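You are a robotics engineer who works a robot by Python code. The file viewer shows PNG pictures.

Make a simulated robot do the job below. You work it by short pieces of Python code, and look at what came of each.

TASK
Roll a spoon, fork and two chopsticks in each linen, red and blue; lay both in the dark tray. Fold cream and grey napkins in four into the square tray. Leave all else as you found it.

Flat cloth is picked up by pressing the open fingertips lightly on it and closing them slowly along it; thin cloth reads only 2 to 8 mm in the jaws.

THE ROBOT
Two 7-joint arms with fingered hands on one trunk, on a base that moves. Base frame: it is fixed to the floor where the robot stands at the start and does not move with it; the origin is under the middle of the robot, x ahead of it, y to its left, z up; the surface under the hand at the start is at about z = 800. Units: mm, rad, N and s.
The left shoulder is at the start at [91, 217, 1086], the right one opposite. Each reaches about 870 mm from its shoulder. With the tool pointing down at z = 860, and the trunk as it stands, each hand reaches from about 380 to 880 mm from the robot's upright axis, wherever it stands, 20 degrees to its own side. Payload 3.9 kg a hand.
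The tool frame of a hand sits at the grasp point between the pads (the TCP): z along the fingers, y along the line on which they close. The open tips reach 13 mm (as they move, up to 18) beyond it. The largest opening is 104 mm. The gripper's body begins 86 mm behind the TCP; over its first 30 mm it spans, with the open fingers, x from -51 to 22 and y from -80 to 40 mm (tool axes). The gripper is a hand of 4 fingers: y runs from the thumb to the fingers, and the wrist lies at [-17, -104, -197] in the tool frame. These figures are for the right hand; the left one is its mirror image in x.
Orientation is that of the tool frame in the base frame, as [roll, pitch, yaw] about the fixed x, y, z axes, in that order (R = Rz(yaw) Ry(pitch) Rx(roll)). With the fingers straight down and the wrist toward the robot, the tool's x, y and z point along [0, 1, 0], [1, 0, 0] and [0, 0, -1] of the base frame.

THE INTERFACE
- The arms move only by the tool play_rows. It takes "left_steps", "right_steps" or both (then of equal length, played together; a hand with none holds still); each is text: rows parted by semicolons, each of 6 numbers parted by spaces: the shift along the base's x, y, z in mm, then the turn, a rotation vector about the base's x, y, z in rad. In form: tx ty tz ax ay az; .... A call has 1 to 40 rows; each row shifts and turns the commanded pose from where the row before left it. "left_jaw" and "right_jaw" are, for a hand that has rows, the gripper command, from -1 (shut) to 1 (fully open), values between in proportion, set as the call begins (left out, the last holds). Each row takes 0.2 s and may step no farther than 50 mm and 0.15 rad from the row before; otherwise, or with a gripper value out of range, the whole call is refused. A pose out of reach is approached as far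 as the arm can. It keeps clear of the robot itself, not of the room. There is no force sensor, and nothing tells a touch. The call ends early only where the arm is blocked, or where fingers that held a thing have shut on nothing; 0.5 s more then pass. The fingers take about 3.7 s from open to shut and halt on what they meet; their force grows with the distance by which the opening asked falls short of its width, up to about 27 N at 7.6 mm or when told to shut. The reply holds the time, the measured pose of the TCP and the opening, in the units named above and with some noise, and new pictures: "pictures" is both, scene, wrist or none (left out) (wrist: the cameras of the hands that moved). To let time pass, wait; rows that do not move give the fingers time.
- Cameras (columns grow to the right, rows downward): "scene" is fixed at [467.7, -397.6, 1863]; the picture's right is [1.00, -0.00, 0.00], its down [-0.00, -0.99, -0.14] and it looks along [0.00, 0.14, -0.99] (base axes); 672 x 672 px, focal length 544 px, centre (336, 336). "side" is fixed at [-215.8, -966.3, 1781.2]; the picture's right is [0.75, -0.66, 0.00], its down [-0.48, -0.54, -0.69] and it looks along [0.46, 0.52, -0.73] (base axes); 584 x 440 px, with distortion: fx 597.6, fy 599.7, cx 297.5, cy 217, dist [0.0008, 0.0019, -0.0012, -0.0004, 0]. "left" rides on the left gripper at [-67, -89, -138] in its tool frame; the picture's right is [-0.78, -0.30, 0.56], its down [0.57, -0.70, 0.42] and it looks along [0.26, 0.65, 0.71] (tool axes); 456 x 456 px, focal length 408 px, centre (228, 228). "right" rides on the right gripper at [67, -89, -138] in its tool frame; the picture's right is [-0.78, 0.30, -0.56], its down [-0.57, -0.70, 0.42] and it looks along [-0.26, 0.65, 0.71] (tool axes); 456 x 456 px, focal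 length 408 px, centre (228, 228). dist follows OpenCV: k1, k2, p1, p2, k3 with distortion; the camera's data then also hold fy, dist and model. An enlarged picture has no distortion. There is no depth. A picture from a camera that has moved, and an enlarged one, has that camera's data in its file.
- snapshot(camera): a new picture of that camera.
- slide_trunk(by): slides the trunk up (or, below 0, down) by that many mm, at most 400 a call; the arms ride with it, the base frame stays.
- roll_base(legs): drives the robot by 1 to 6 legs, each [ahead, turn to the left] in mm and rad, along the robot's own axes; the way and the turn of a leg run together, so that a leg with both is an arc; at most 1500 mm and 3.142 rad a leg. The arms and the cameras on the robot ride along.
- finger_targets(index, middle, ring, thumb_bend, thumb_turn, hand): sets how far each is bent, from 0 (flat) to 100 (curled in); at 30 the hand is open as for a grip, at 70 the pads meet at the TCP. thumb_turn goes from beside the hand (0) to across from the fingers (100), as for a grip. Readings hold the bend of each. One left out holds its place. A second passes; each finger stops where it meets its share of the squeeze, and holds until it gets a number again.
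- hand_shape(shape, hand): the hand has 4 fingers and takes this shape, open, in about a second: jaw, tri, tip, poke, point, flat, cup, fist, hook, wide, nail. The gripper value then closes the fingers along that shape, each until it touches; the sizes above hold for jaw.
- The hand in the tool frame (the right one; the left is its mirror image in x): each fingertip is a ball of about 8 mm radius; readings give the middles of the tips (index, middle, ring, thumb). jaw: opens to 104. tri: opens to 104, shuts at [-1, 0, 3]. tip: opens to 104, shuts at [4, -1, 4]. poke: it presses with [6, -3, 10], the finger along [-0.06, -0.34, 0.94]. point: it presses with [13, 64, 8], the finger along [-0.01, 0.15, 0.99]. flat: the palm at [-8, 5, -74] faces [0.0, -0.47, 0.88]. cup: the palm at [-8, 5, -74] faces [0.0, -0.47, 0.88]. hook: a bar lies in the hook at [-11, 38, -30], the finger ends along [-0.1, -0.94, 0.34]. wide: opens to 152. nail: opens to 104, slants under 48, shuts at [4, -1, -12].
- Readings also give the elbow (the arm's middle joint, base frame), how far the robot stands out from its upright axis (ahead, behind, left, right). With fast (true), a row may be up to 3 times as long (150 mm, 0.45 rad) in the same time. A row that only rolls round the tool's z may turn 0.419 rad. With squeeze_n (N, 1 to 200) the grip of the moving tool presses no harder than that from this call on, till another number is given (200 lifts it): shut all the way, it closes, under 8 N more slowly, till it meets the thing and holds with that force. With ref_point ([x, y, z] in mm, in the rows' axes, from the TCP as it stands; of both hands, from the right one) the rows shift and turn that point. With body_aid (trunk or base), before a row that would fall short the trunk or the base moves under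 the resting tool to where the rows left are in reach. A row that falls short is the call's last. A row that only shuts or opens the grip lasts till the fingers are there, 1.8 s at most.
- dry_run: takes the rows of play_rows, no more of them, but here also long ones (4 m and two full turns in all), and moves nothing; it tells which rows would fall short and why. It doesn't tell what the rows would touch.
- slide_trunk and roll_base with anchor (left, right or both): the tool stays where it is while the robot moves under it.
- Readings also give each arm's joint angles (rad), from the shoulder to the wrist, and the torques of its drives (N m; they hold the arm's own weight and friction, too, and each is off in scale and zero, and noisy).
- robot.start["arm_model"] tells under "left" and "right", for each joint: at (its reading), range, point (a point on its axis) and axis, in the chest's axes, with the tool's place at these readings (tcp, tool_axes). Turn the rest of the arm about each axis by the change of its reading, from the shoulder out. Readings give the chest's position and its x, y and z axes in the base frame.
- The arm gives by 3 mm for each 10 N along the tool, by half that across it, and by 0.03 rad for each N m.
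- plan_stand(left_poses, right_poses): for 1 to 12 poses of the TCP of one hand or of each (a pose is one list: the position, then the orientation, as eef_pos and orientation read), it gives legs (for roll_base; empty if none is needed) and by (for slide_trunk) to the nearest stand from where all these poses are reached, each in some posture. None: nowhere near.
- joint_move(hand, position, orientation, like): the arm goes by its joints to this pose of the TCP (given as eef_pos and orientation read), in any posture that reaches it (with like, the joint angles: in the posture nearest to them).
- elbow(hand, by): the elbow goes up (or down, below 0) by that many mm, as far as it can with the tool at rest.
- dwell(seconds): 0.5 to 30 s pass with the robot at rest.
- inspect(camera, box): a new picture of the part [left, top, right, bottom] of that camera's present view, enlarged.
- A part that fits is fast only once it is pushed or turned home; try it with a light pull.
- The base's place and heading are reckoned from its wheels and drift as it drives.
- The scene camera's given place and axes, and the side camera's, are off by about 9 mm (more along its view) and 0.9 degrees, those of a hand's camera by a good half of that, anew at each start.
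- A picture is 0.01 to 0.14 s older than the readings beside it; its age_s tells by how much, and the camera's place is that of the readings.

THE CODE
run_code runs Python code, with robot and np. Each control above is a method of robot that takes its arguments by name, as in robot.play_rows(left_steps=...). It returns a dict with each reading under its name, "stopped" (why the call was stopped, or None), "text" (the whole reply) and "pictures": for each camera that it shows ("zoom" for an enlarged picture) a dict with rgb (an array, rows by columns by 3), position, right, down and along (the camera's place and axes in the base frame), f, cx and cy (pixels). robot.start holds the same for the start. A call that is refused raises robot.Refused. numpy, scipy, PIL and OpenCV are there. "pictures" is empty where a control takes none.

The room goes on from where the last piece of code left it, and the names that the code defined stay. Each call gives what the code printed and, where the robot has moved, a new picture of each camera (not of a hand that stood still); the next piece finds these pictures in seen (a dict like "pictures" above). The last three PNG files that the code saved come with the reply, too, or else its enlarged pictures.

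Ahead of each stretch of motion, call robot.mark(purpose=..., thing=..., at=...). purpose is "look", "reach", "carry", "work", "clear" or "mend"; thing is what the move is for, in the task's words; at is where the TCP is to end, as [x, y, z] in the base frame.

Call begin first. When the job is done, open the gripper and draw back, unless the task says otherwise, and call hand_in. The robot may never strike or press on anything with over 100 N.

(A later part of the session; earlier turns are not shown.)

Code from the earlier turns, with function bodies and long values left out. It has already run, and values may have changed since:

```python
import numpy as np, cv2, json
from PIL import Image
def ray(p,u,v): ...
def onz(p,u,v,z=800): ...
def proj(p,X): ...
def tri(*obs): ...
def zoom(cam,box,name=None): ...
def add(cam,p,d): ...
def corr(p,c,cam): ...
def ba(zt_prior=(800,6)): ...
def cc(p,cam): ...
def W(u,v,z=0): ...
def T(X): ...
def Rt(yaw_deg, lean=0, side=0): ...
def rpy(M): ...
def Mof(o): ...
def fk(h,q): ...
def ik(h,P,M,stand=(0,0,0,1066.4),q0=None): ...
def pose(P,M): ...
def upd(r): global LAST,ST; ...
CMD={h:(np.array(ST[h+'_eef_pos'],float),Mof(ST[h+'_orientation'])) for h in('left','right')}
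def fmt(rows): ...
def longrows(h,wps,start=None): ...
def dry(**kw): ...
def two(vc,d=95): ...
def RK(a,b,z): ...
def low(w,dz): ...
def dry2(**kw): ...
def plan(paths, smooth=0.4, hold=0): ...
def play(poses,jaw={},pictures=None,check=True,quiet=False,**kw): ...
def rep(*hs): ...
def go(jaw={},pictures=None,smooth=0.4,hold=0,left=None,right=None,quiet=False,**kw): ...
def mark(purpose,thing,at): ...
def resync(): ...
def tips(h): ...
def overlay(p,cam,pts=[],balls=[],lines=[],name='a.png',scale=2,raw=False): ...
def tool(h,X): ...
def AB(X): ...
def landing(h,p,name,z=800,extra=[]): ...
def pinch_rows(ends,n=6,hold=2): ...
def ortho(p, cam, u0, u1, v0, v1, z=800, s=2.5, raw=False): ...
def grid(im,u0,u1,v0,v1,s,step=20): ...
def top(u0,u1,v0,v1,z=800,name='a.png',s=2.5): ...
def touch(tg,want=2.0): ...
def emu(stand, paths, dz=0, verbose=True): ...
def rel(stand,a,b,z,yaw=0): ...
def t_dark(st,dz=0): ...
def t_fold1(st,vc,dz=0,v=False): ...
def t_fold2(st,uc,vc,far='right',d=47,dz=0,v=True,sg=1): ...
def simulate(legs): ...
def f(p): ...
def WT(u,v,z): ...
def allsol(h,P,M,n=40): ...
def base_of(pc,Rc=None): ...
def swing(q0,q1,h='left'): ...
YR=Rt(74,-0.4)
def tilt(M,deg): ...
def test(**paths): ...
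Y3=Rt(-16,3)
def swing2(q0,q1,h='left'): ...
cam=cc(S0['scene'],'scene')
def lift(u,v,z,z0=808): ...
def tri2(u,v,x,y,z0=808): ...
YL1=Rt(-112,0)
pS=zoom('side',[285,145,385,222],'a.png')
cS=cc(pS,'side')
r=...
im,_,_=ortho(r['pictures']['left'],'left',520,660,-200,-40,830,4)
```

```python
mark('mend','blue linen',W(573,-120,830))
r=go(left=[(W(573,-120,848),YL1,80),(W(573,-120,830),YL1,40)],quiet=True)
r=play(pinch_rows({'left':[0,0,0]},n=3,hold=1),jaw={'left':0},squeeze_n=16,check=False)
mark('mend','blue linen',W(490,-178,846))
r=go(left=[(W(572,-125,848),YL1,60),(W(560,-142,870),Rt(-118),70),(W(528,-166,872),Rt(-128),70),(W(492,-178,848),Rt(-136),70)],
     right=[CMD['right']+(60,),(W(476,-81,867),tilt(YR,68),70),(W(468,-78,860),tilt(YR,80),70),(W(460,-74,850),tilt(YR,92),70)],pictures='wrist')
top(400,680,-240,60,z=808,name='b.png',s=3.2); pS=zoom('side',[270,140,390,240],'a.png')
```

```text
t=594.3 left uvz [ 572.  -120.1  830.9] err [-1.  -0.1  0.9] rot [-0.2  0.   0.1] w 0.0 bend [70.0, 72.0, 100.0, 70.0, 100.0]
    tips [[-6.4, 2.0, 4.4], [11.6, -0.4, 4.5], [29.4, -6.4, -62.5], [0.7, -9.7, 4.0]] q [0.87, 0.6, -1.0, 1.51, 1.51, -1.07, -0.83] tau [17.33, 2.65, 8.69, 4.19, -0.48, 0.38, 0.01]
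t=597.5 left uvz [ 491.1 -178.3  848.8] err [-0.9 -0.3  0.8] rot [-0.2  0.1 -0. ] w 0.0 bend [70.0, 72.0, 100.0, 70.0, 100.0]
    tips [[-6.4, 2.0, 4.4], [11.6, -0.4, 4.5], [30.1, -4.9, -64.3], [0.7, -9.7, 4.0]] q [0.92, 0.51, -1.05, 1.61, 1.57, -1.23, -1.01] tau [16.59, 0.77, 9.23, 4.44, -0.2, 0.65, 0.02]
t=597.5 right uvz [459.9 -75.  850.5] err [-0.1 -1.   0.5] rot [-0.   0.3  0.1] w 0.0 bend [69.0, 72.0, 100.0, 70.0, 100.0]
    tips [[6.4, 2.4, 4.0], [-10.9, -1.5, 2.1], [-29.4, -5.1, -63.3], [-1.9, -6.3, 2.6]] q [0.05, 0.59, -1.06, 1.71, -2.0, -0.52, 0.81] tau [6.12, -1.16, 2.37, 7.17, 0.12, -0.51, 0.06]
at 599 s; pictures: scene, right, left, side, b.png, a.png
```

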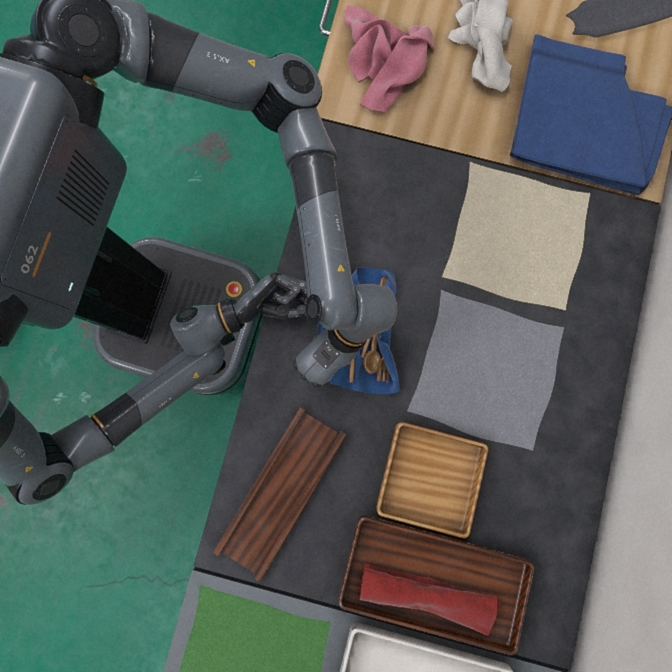

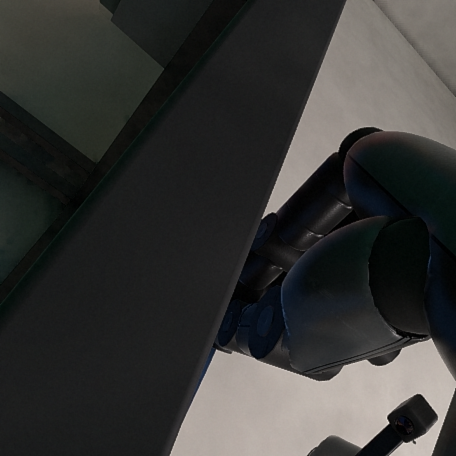

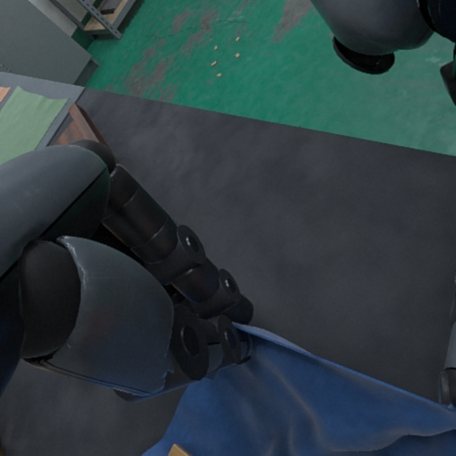

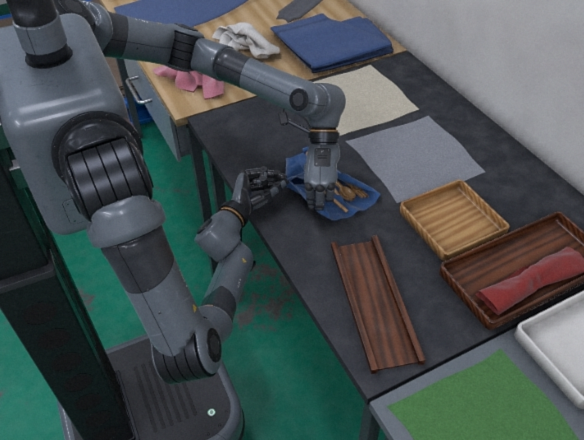

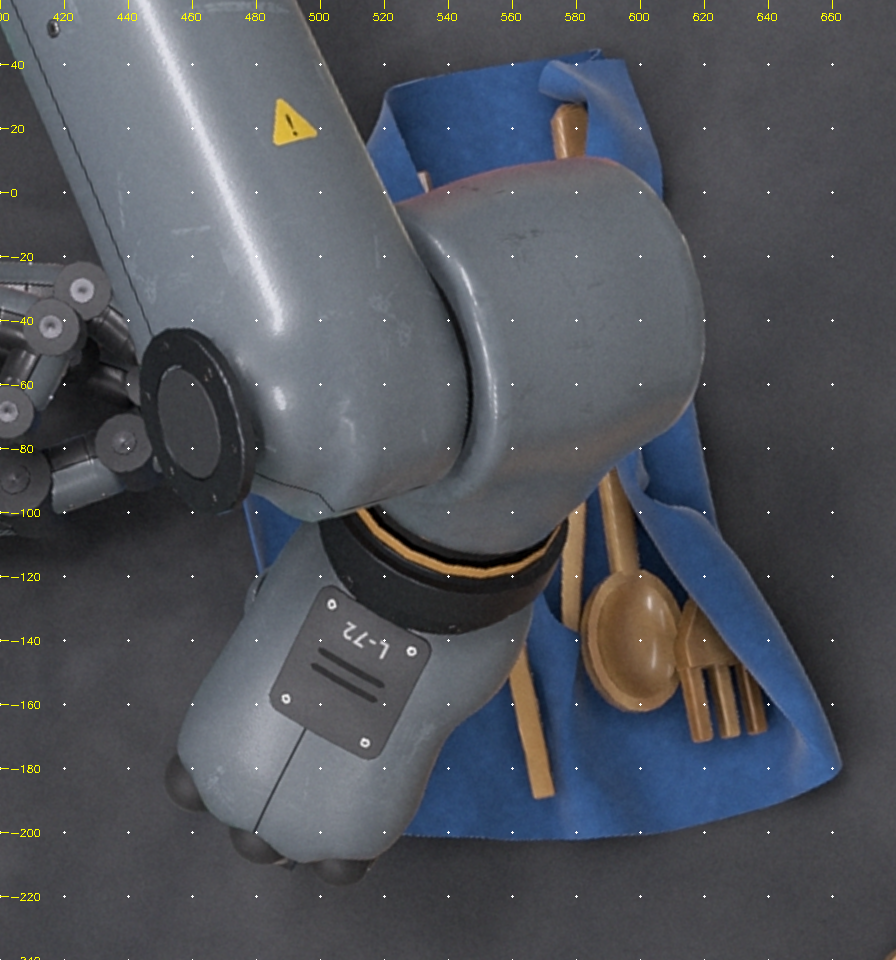

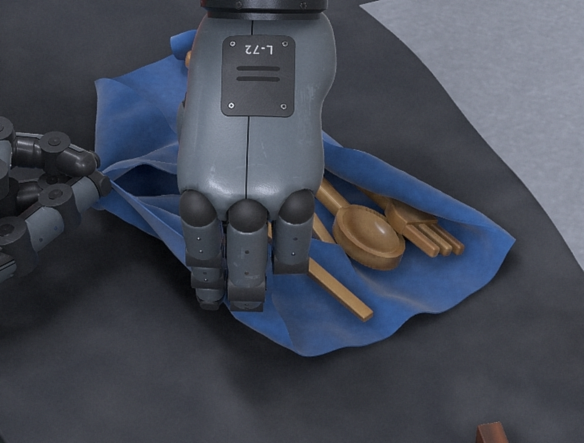

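```python
YL2=Rt(-140)
mark('mend','blue linen',W(450,-205,822))
r=go(left=[(W(472,-184,824),YL2,60)],quiet=True)
r=go(left=[(W(469,-186,823),YL2,-0.5),(W(456,-203,822),YL2,30),(W(446,-214,830),YL2,60),(W(490,-170,900),Rt(-128),150),(W(528,-55,890),Rt(-106),150)],jaw={'left':26},pictures='wrist')
top(400,680,-240,60,z=808,name='b.png',s=3.2); pS=zoom('side',[270,140,390,240],'a.png'); cS=cc(pS,'side')
```

```text
t=605.5 left uvz [526.9 -55.4 890.9] err [-1.1 -0.4  0.9] rot [-0.3  0.1  0.1] w 26.8 bend [60.0, 60.0, 95.0, 60.0, 100.0]
    tips [[-8.5, 20.5, 4.5], [11.8, 21.0, 3.8], [30.0, -6.9, -54.3], [0.1, -21.7, 2.5]] q [0.72, 0.9, -0.86, 1.93, 1.49, -1.09, -0.62] tau [14.98, 3.74, 9.29, 3.92, -0.5, 0.38, -0.03]
at 607 s; pictures: scene, left, side, b.png, a.png
```

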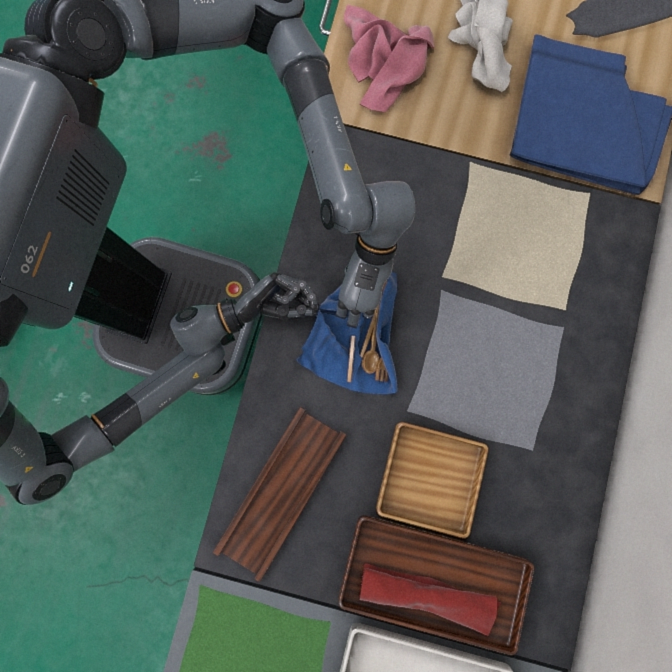

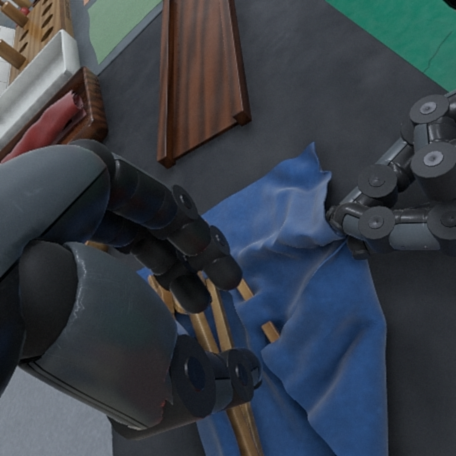

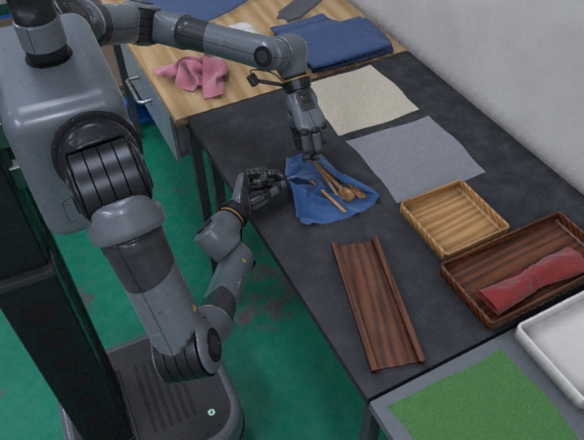

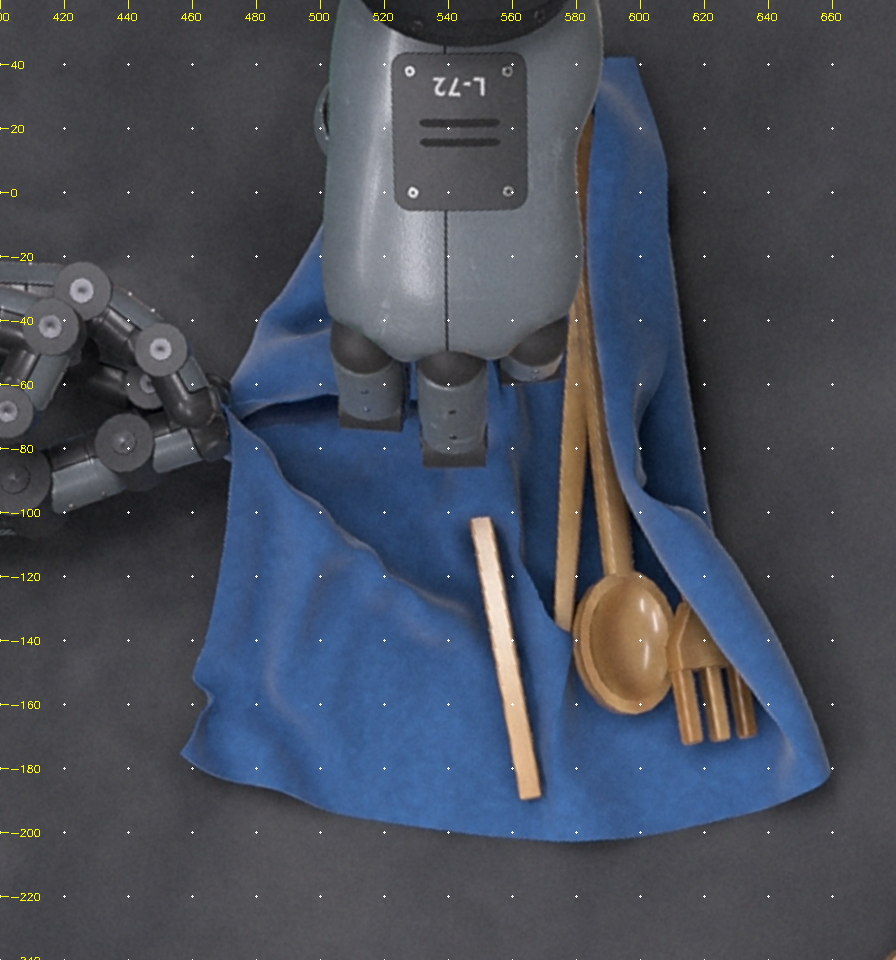

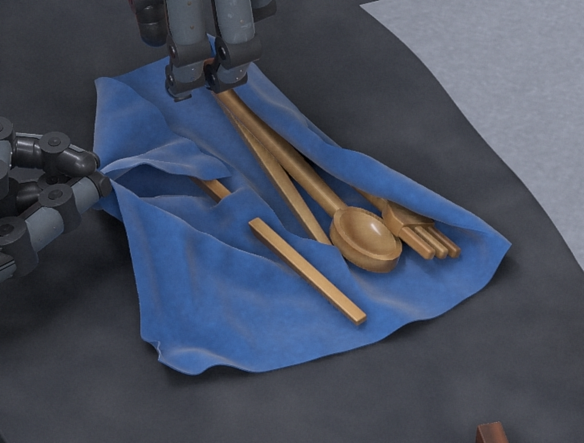

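```python
pS=zoom('side',[283,150,333,195],'a.png'); cS=cc(pS,'side'); pL=zoom('left',[220,210,420,456],'b.png'); cL=cc(pL,'left')
```

```text
at 611 s; pictures: a.png, b.png
```

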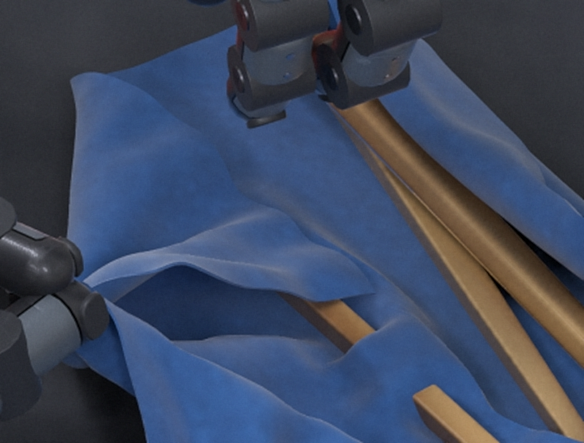

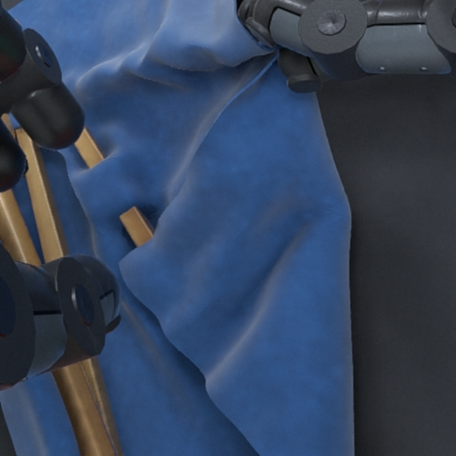

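```python
def match(cA,ptsA,cB,polyB):
    polyB=np.array(polyB,float); s=np.linspace(0,len(polyB)-1,200); B=np.stack([np.interp(s,np.arange(len(polyB)),polyB[:,k]) for k in (0,1)],1)
    for a in ptsA:
        best=min((tri((cA,*a),(cB,*b))+(b,) for b in B),key=lambda t:t[1][0])
        print(a,T(best[0]).round(1),best[1],best[2].round())
print('bridge ends',T(tri((cL,128,211),(cS,366,340))[0]),tri((cL,128,211),(cS,366,340))[1],T(tri((cL,96,164),(cS,423,390))[0]),tri((cL,96,164),(cS,423,390))[1])
X,e=tri((cL,120,263),(cS,376,292)); print('corner',T(X),e)
match(cL,[(152,240),(163,215),(178,188),(195,152),(215,118),(245,85)],cS,[(376,292),(320,302),(290,294),(255,288),(220,277),(185,265),(150,275),(110,300)])
X,e=tri((cL,207,385),(cS,232,180)); print('side kink',T(X),e)
X,e=tri((cL,165,335),(cS,290,212)); print('ridge',T(X),e)
```

```text
bridge ends [541.3 -84.3 811.8] [2.0, 2.0] [ 545.3 -106.1  812.3] [1.8, 1.8]
corner [551.2 -70.4 811.5] [2.1, 2.1]
(152, 240) [533.4 -68.1 817.3] [0.0, 0.0] [298. 296.]
(163, 215) [524.2 -69.7 824.5] [0.0, 0.0] [266. 290.]
(178, 188) [513.8 -70.3 832.7] [0.0, 0.0] [228. 280.]
(195, 152) [501.7 -71.4 843.1] [0.0, 0.0] [184. 265.]
(215, 118) [491.2 -74.7 847. ] [0.0, 0.0] [149. 275.]
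(245, 85) [479.7 -78.  847.1] [0.1, 0.1] [111. 299.]
side kink [536.7 -24.1 817. ] [1.2, 1.2]
ridge [543.2 -41.4 817.4] [1.8, 1.8]
at 611 s; pictures: none, as the robot has not moved
```

```python
YL0=Rt(-106,0)
mark('mend','blue linen',W(516,-70,827))
r=go(left=[(W(516,-70,850),YL0,100),(W(516,-70,827),YL0,40)],quiet=True)
r=play(pinch_rows({'left':[0,0,0]},n=3,hold=1),jaw={'left':0},squeeze_n=16,check=False)
mark('mend','blue linen',W(472,-18,852))
r=go(left=[(W(516,-64,846),Rt(-100),60),(W(503,-38,866),Rt(-78),70),(W(474,-20,856),Rt(-55),70)],pictures='wrist')
top(400,680,-240,60,z=808,name='b.png',s=3.2); pS=zoom('side',[260,130,380,230],'a.png')
```

```text
t=616.7 left uvz [515.  -70.6 827.8] err [-1.  -0.6  0.8] rot [-0.3  0.1  0. ] w 0.0 bend [70.0, 72.0, 100.0, 70.0, 100.0]
    tips [[-6.8, 1.7, 3.9], [10.6, -0.1, 3.1], [29.7, -5.5, -63.7], [1.6, -9.0, 2.9]] q [0.68, 0.83, -0.97, 1.86, 1.4, -0.99, -0.65] tau [15.04, 3.74, 9.09, 3.91, -0.71, 0.49, -0.03]
t=619.5 left uvz [472.3 -23.4 857.9] err [-1.7 -3.4  1.9] rot [-0.4 -0.3  0.2] w 0.0 bend [68.0, 71.0, 100.0, 70.0, 100.0]
    tips [[-6.5, 4.7, 5.3], [11.1, 1.0, 4.1], [30.7, -5.6, -64.0], [1.2, -7.7, 3.4]] q [0.25, 0.95, -0.84, 2.29, 0.46, -1.02, 0.54] tau [8.74, 7.94, 8.3, 3.63, -1.77, -1.15, -0.37]
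at 621 s; pictures: scene, right, left, side, b.png, a.png
```

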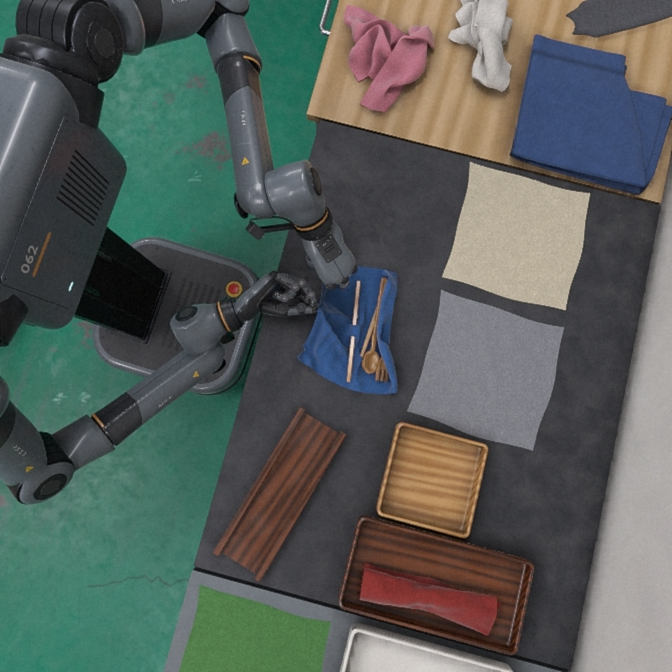

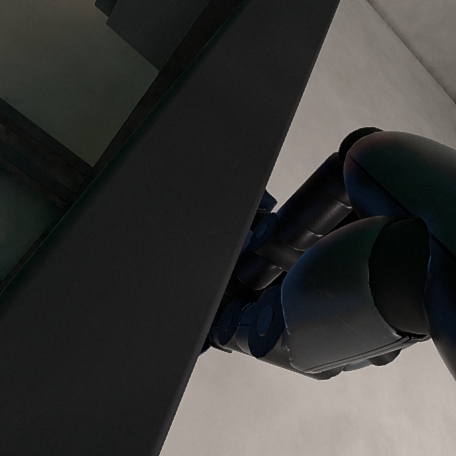

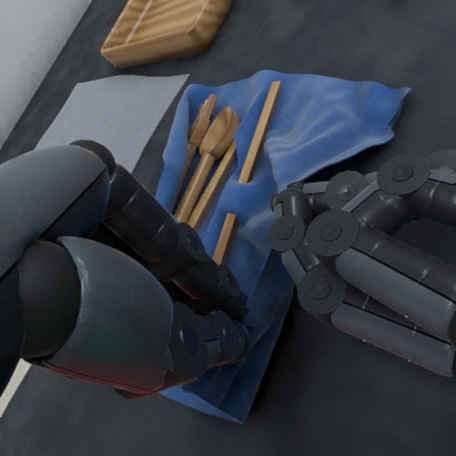

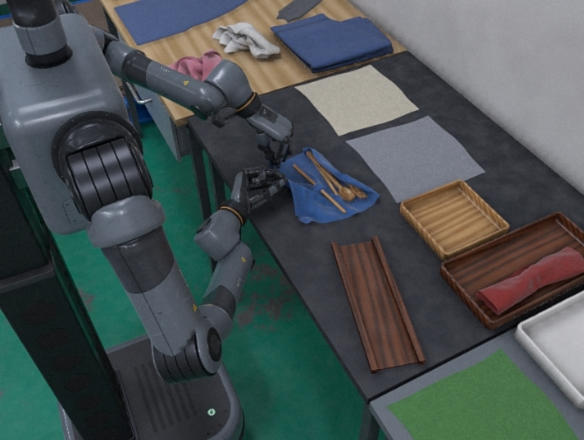

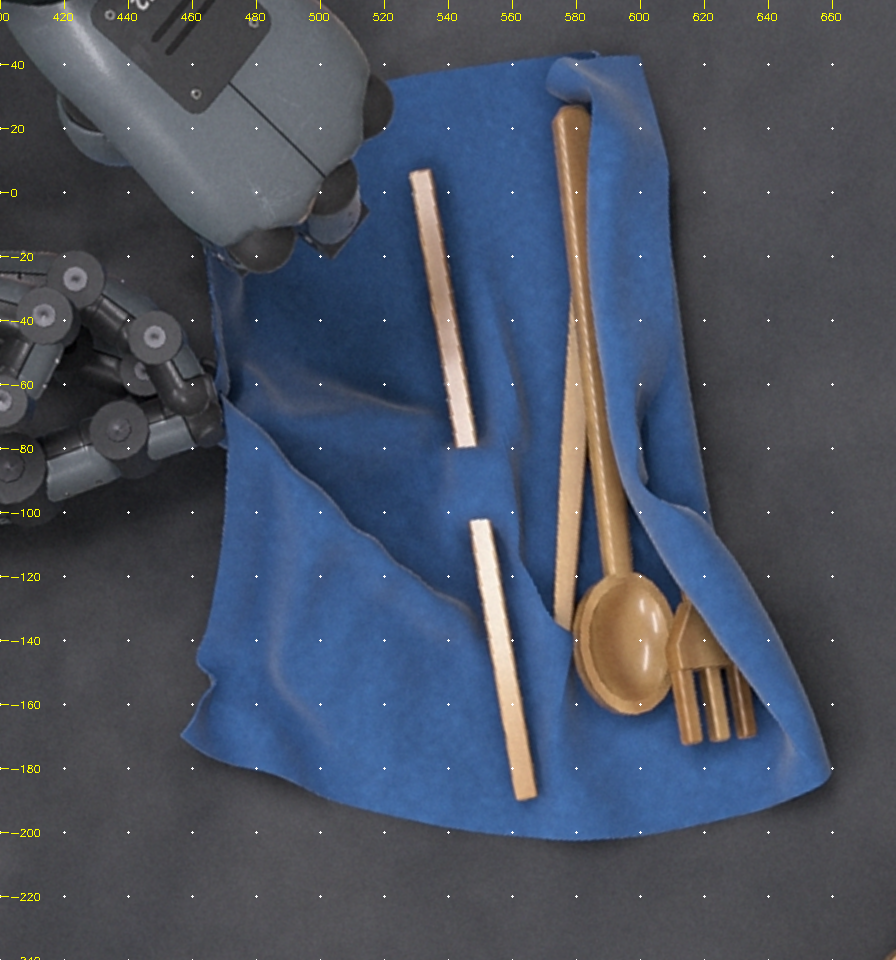

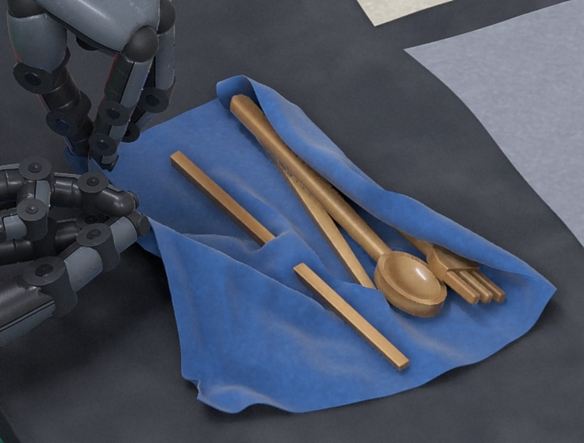

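```python
mark('mend','blue linen',W(408,-80,843))
r=go(right=[(W(457,-72,846),tilt(YR,96),-0.7),(W(440,-75,842),tilt(YR,98),-0.6),(W(408,-80,843),tilt(YR,96),60)],jaw={'right':34},quiet=True)
pth=[(W(418,-105,880),tilt(YR,82),150),(W(485,-150,915),tilt(YR,30),200),(W(590,-150,895),Rt(20),200),(W(630,-165,870),Y3,120)]
lp=[(W(468,-16,850),Rt(-50),60),(W(455,-8,832),Rt(-40),60),(W(452,-6,824),Rt(-36),60),(W(452,-6,824),Rt(-36),60)]
if test(right=pth,left=lp):
    mark('mend','blue linen',W(630,-165,870))
    r=go(right=pth,left=lp,jaw={'right':0},pictures='wrist')
top(400,700,-240,70,z=808,name='b.png',s=3); pS=zoom('side',[270,130,400,240],'a.png')
```

```text
23 every row is in reach
t=629.6 left uvz [451.3  -6.6 825. ] err [-0.7 -0.6  1. ] rot [-0.2 -0.   0.2] w 0.0 bend [70.0, 71.0, 100.0, 70.0, 100.0]
    tips [[-7.3, 1.1, 3.6], [11.1, 1.0, 4.1], [30.7, -5.6, -64.0], [1.2, -7.7, 3.4]] q [0.07, 0.85, -0.87, 2.27, 0.1, -1.13, 0.85] tau [7.73, 2.94, 5.82, 6.8, -1.38, 0.35, -0.01]
t=629.6 right uvz [ 629.4 -165.3  870.4] err [-0.6 -0.3  0.4] rot [ 0.2  0.1 -0.1] w 0.0 bend [70.0, 71.0, 99.0, 70.0, 100.0]
    tips [[6.8, 7.2, 3.8], [-10.4, 3.6, 4.0], [-29.2, -6.5, -59.6], [0.4, -5.3, 3.0]] q [0.59, 0.47, -0.88, 1.72, 0.17, -1.31, 1.05] tau [14.39, 1.0, 6.64, 5.85, -1.45, 0.44, 0.05]
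at 631 s; pictures: scene, right, left, side, b.png, a.png
```

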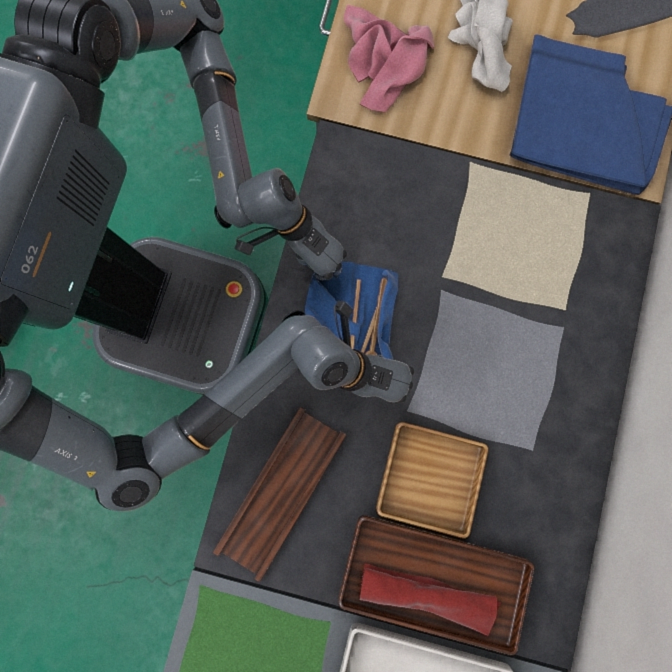

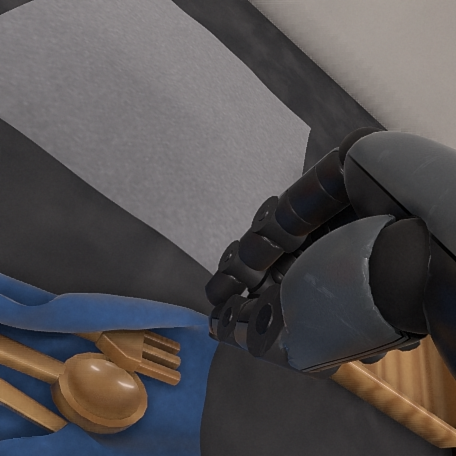

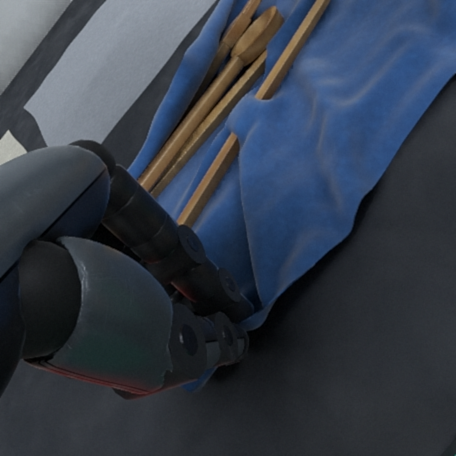

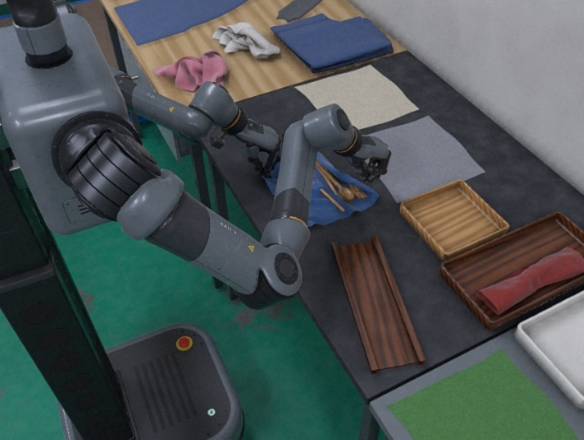

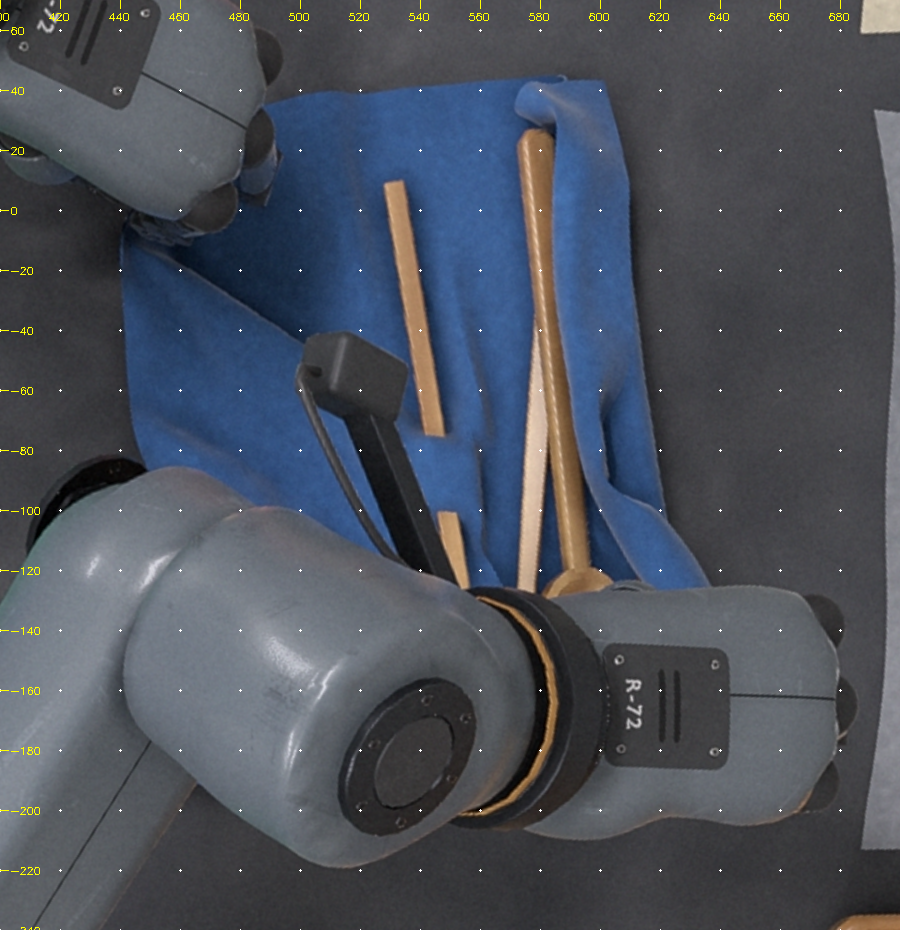

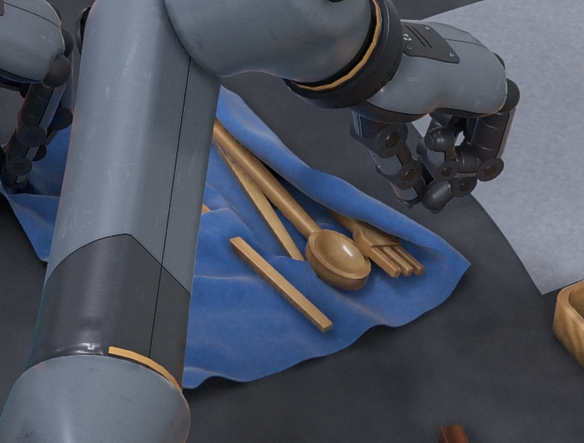

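```python
import linecache
rep('left','right')
top(400,720,-260,100,800,'a.png',2.8)
p=zoom('side',[0,0,584,440]); Image.fromarray(robot.snapshot(camera='scene')['pictures']['scene']['rgb']).save('b.png')
Image.fromarray(robot.snapshot(camera='right')['pictures']['right']['rgb']).resize((912,912)).save('c.png')
```

```text
t=629.6 left uvz [451.3  -6.6 825. ] err [-0.7 -0.6  1. ] rot [-0.2 -0.   0.2] w 0.0 bend [70.0, 71.0, 100.0, 70.0, 100.0]
    tips [[-7.3, 1.1, 3.6], [11.1, 1.0, 4.1], [30.7, -5.6, -64.0], [1.2, -7.7, 3.4]] q [0.07, 0.85, -0.87, 2.27, 0.1, -1.13, 0.85] tau [7.73, 2.94, 5.82, 6.8, -1.38, 0.35, -0.01]
t=629.6 right uvz [ 629.4 -165.3  870.4] err [-0.6 -0.3  0.4] rot [ 0.2  0.1 -0.1] w 0.0 bend [70.0, 71.0, 99.0, 70.0, 100.0]
    tips [[6.8, 7.2, 3.8], [-10.4, 3.6, 4.0], [-29.2, -6.5, -59.6], [0.4, -5.3, 3.0]] q [0.59, 0.47, -0.88, 1.72, 0.17, -1.31, 1.05] tau [14.39, 1.0, 6.64, 5.85, -1.45, 0.44, 0.05]
at 637 s; pictures: a.png, b.png, c.png
```

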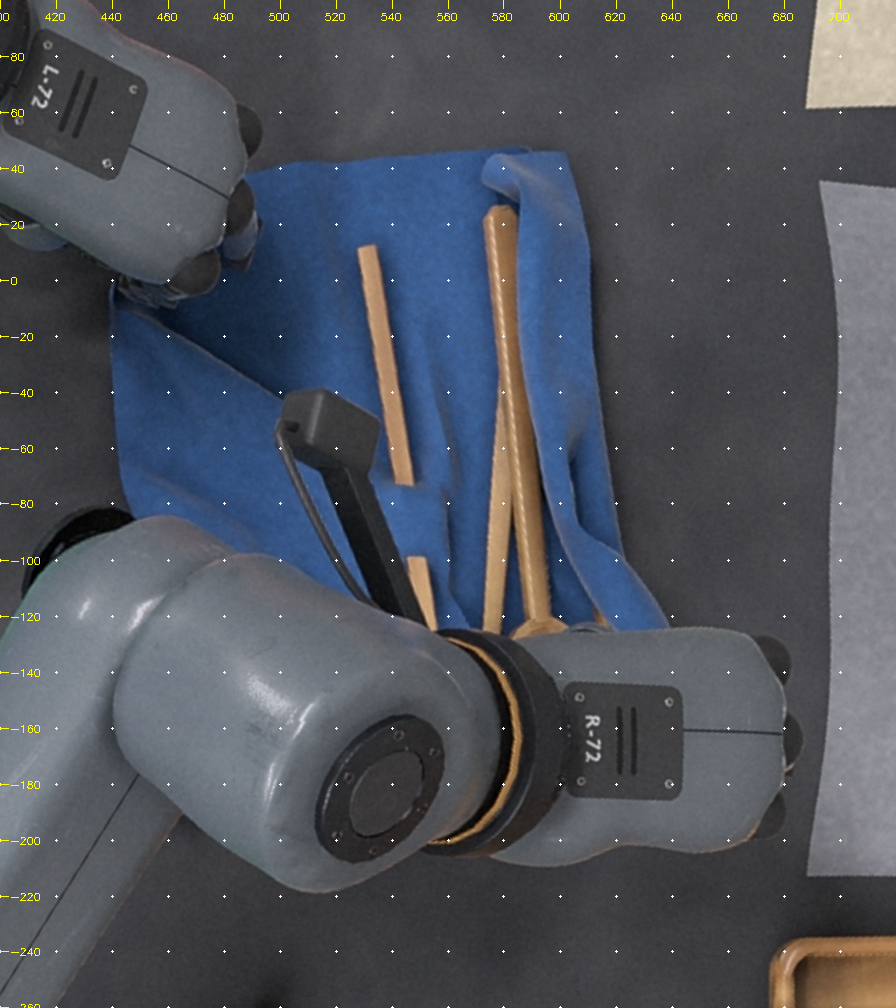

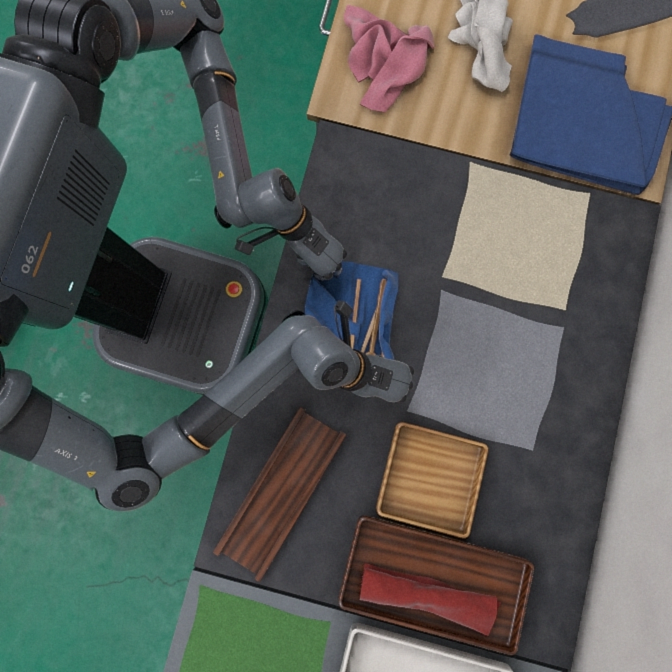

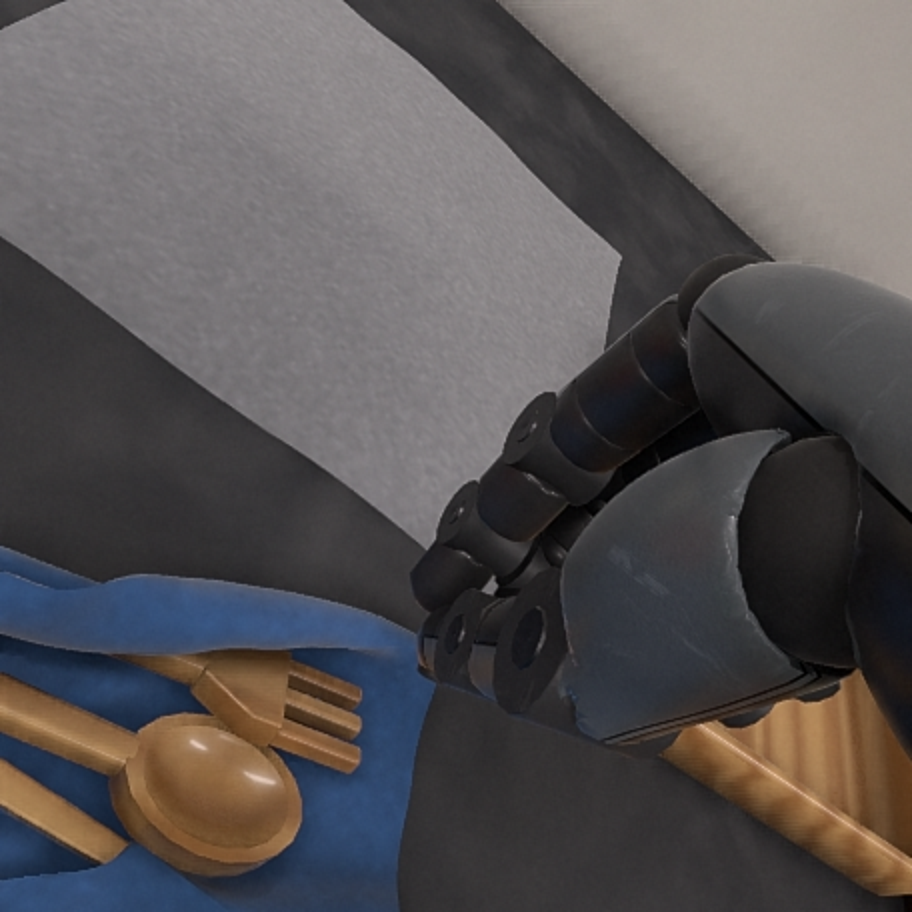

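```python
ks=sorted([k for k in linecache.cache if k.startswith('code')],key=lambda s:int(s[4:]))
pS=zoom('side',[300,145,385,230]); cS=cc(pS,'side')
def enh(p,k=2,g=1.5,o=15):
    im=cv2.resize(np.ascontiguousarray(p['rgb']),None,fx=k,fy=k,interpolation=cv2.INTER_CUBIC)
    return np.clip((im.astype(float)-o)*g,0,255).astype(np.uint8)
Image.fromarray(enh(pS)).save('a.png')
im,_,_=top(540,680,-130,70,z=812,name='b.png',s=5)
pL=robot.snapshot(camera='left')['pictures']['left']; Image.fromarray(enh(pL,2,1.2,5)).save('c.png')
```

```text
at 642 s; pictures: a.png, b.png, c.png
```

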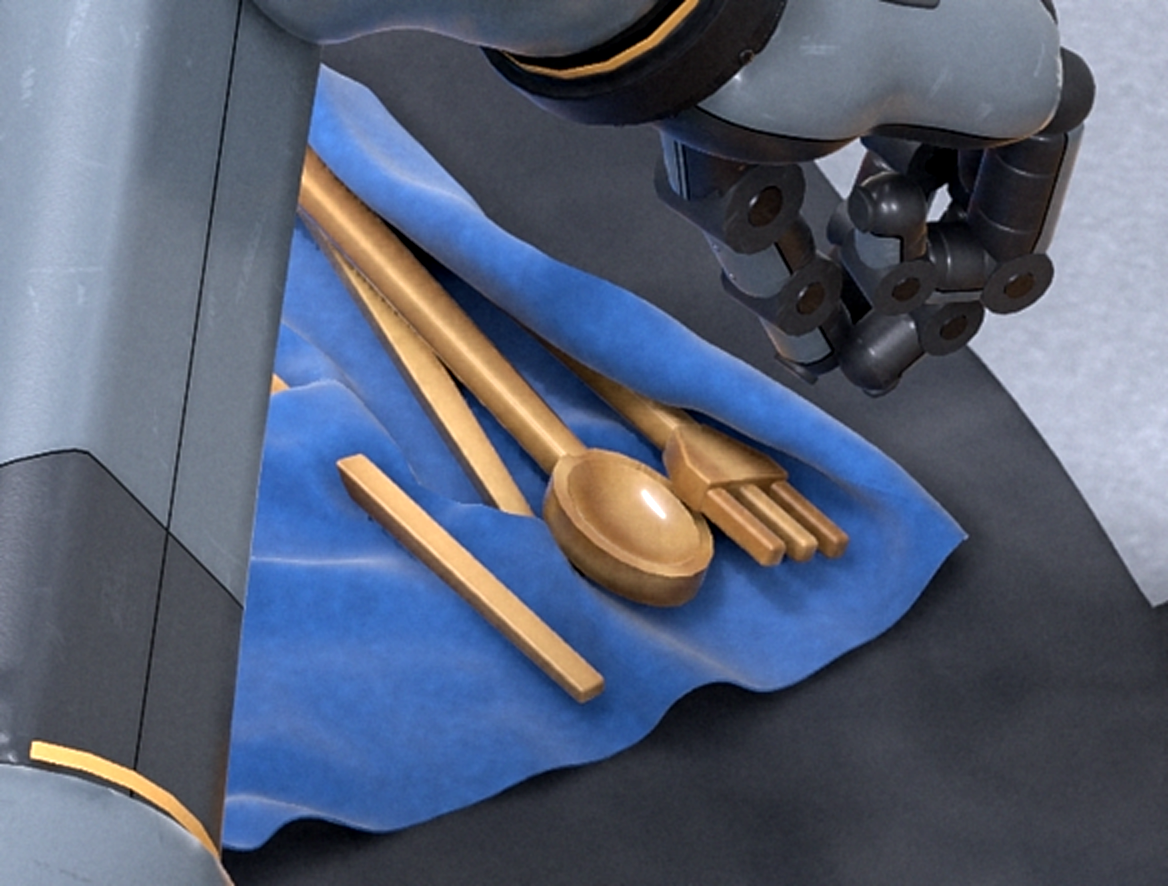

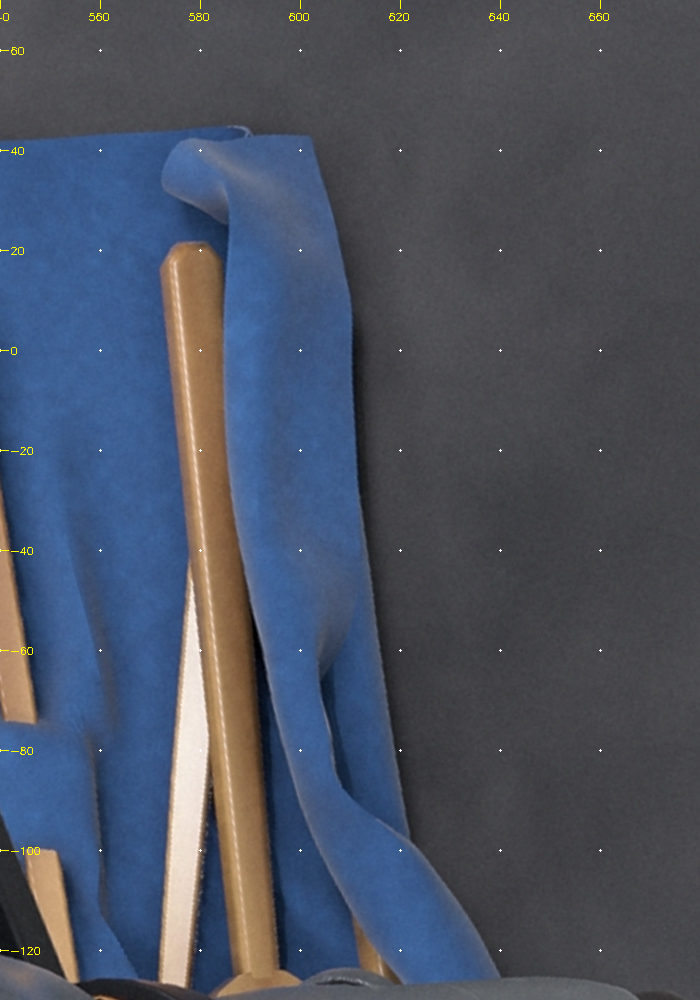

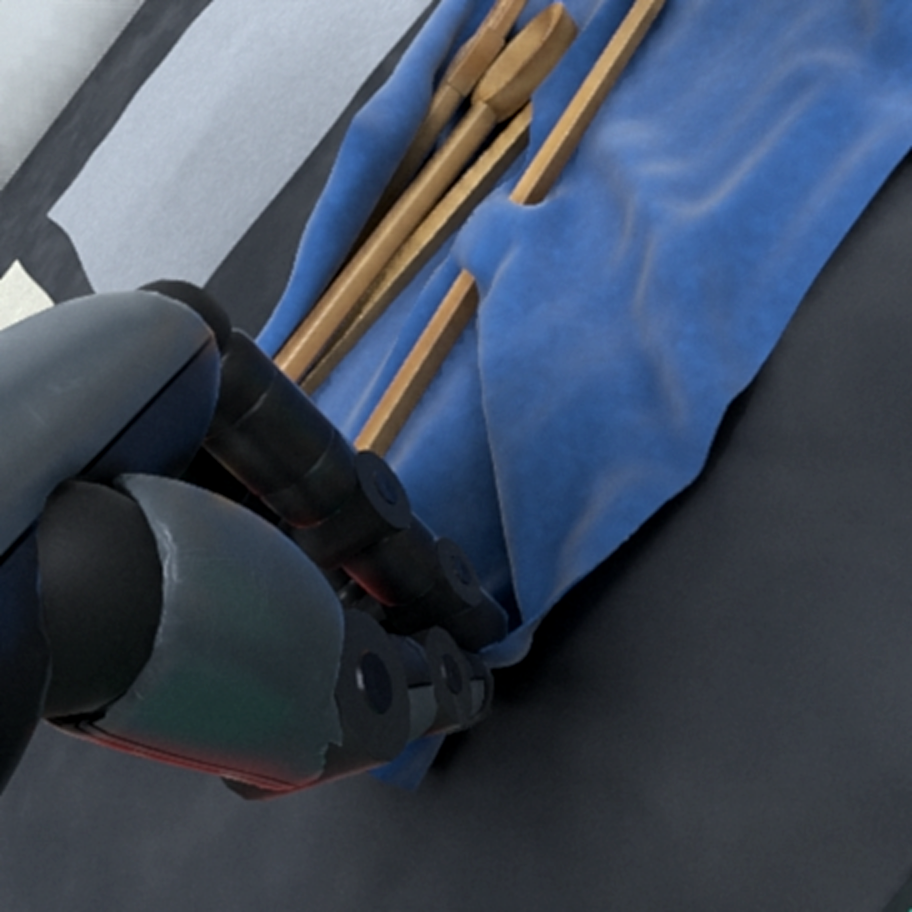

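```python
Y5=Rt(2,3)
pth=[(W(618,-50,868),Rt(-6,3),200),(W(604.5,30,850),Y5,160),(W(604.5,31,838),Y5,80)]
if test(right=pth):
    mark('mend','blue linen',W(604.5,31,838))
    r=go(right=pth,pictures='wrist')
    landing('right',r['pictures']['right'],'a.png',z=804)
    pR=zoom('right',[40,230,266,456],'b.png')
    top(480,700,-240,70,z=808,name='c.png',s=3)
```

```text
9 every row is in reach
t=648.6 right uvz [603.7  31.5 838.9] err [-0.8  0.5  0.9] rot [-0.1 -0.   0. ] w 0.0 bend [70.0, 71.0, 99.0, 70.0, 100.0]
    tips [[6.8, 7.2, 3.8], [-10.4, 3.6, 4.0], [-29.2, -6.5, -59.6], [0.4, -5.3, 3.0]] q [0.79, 0.11, -1.11, 1.35, 0.17, -1.15, 1.02] tau [14.44, -2.17, 5.89, 5.08, -1.37, 0.49, 0.12]
right tips uvz [[608.6237069240617, 40.26839821764762, 835.4701535712845], [610.5351476699951, 22.80241198427863, 835.1155845786326], [598.6925172481863, 30.308600326013856, 835.6247419912705]]
at 650 s; pictures: scene, right, side, a.png, b.png, c.png
```

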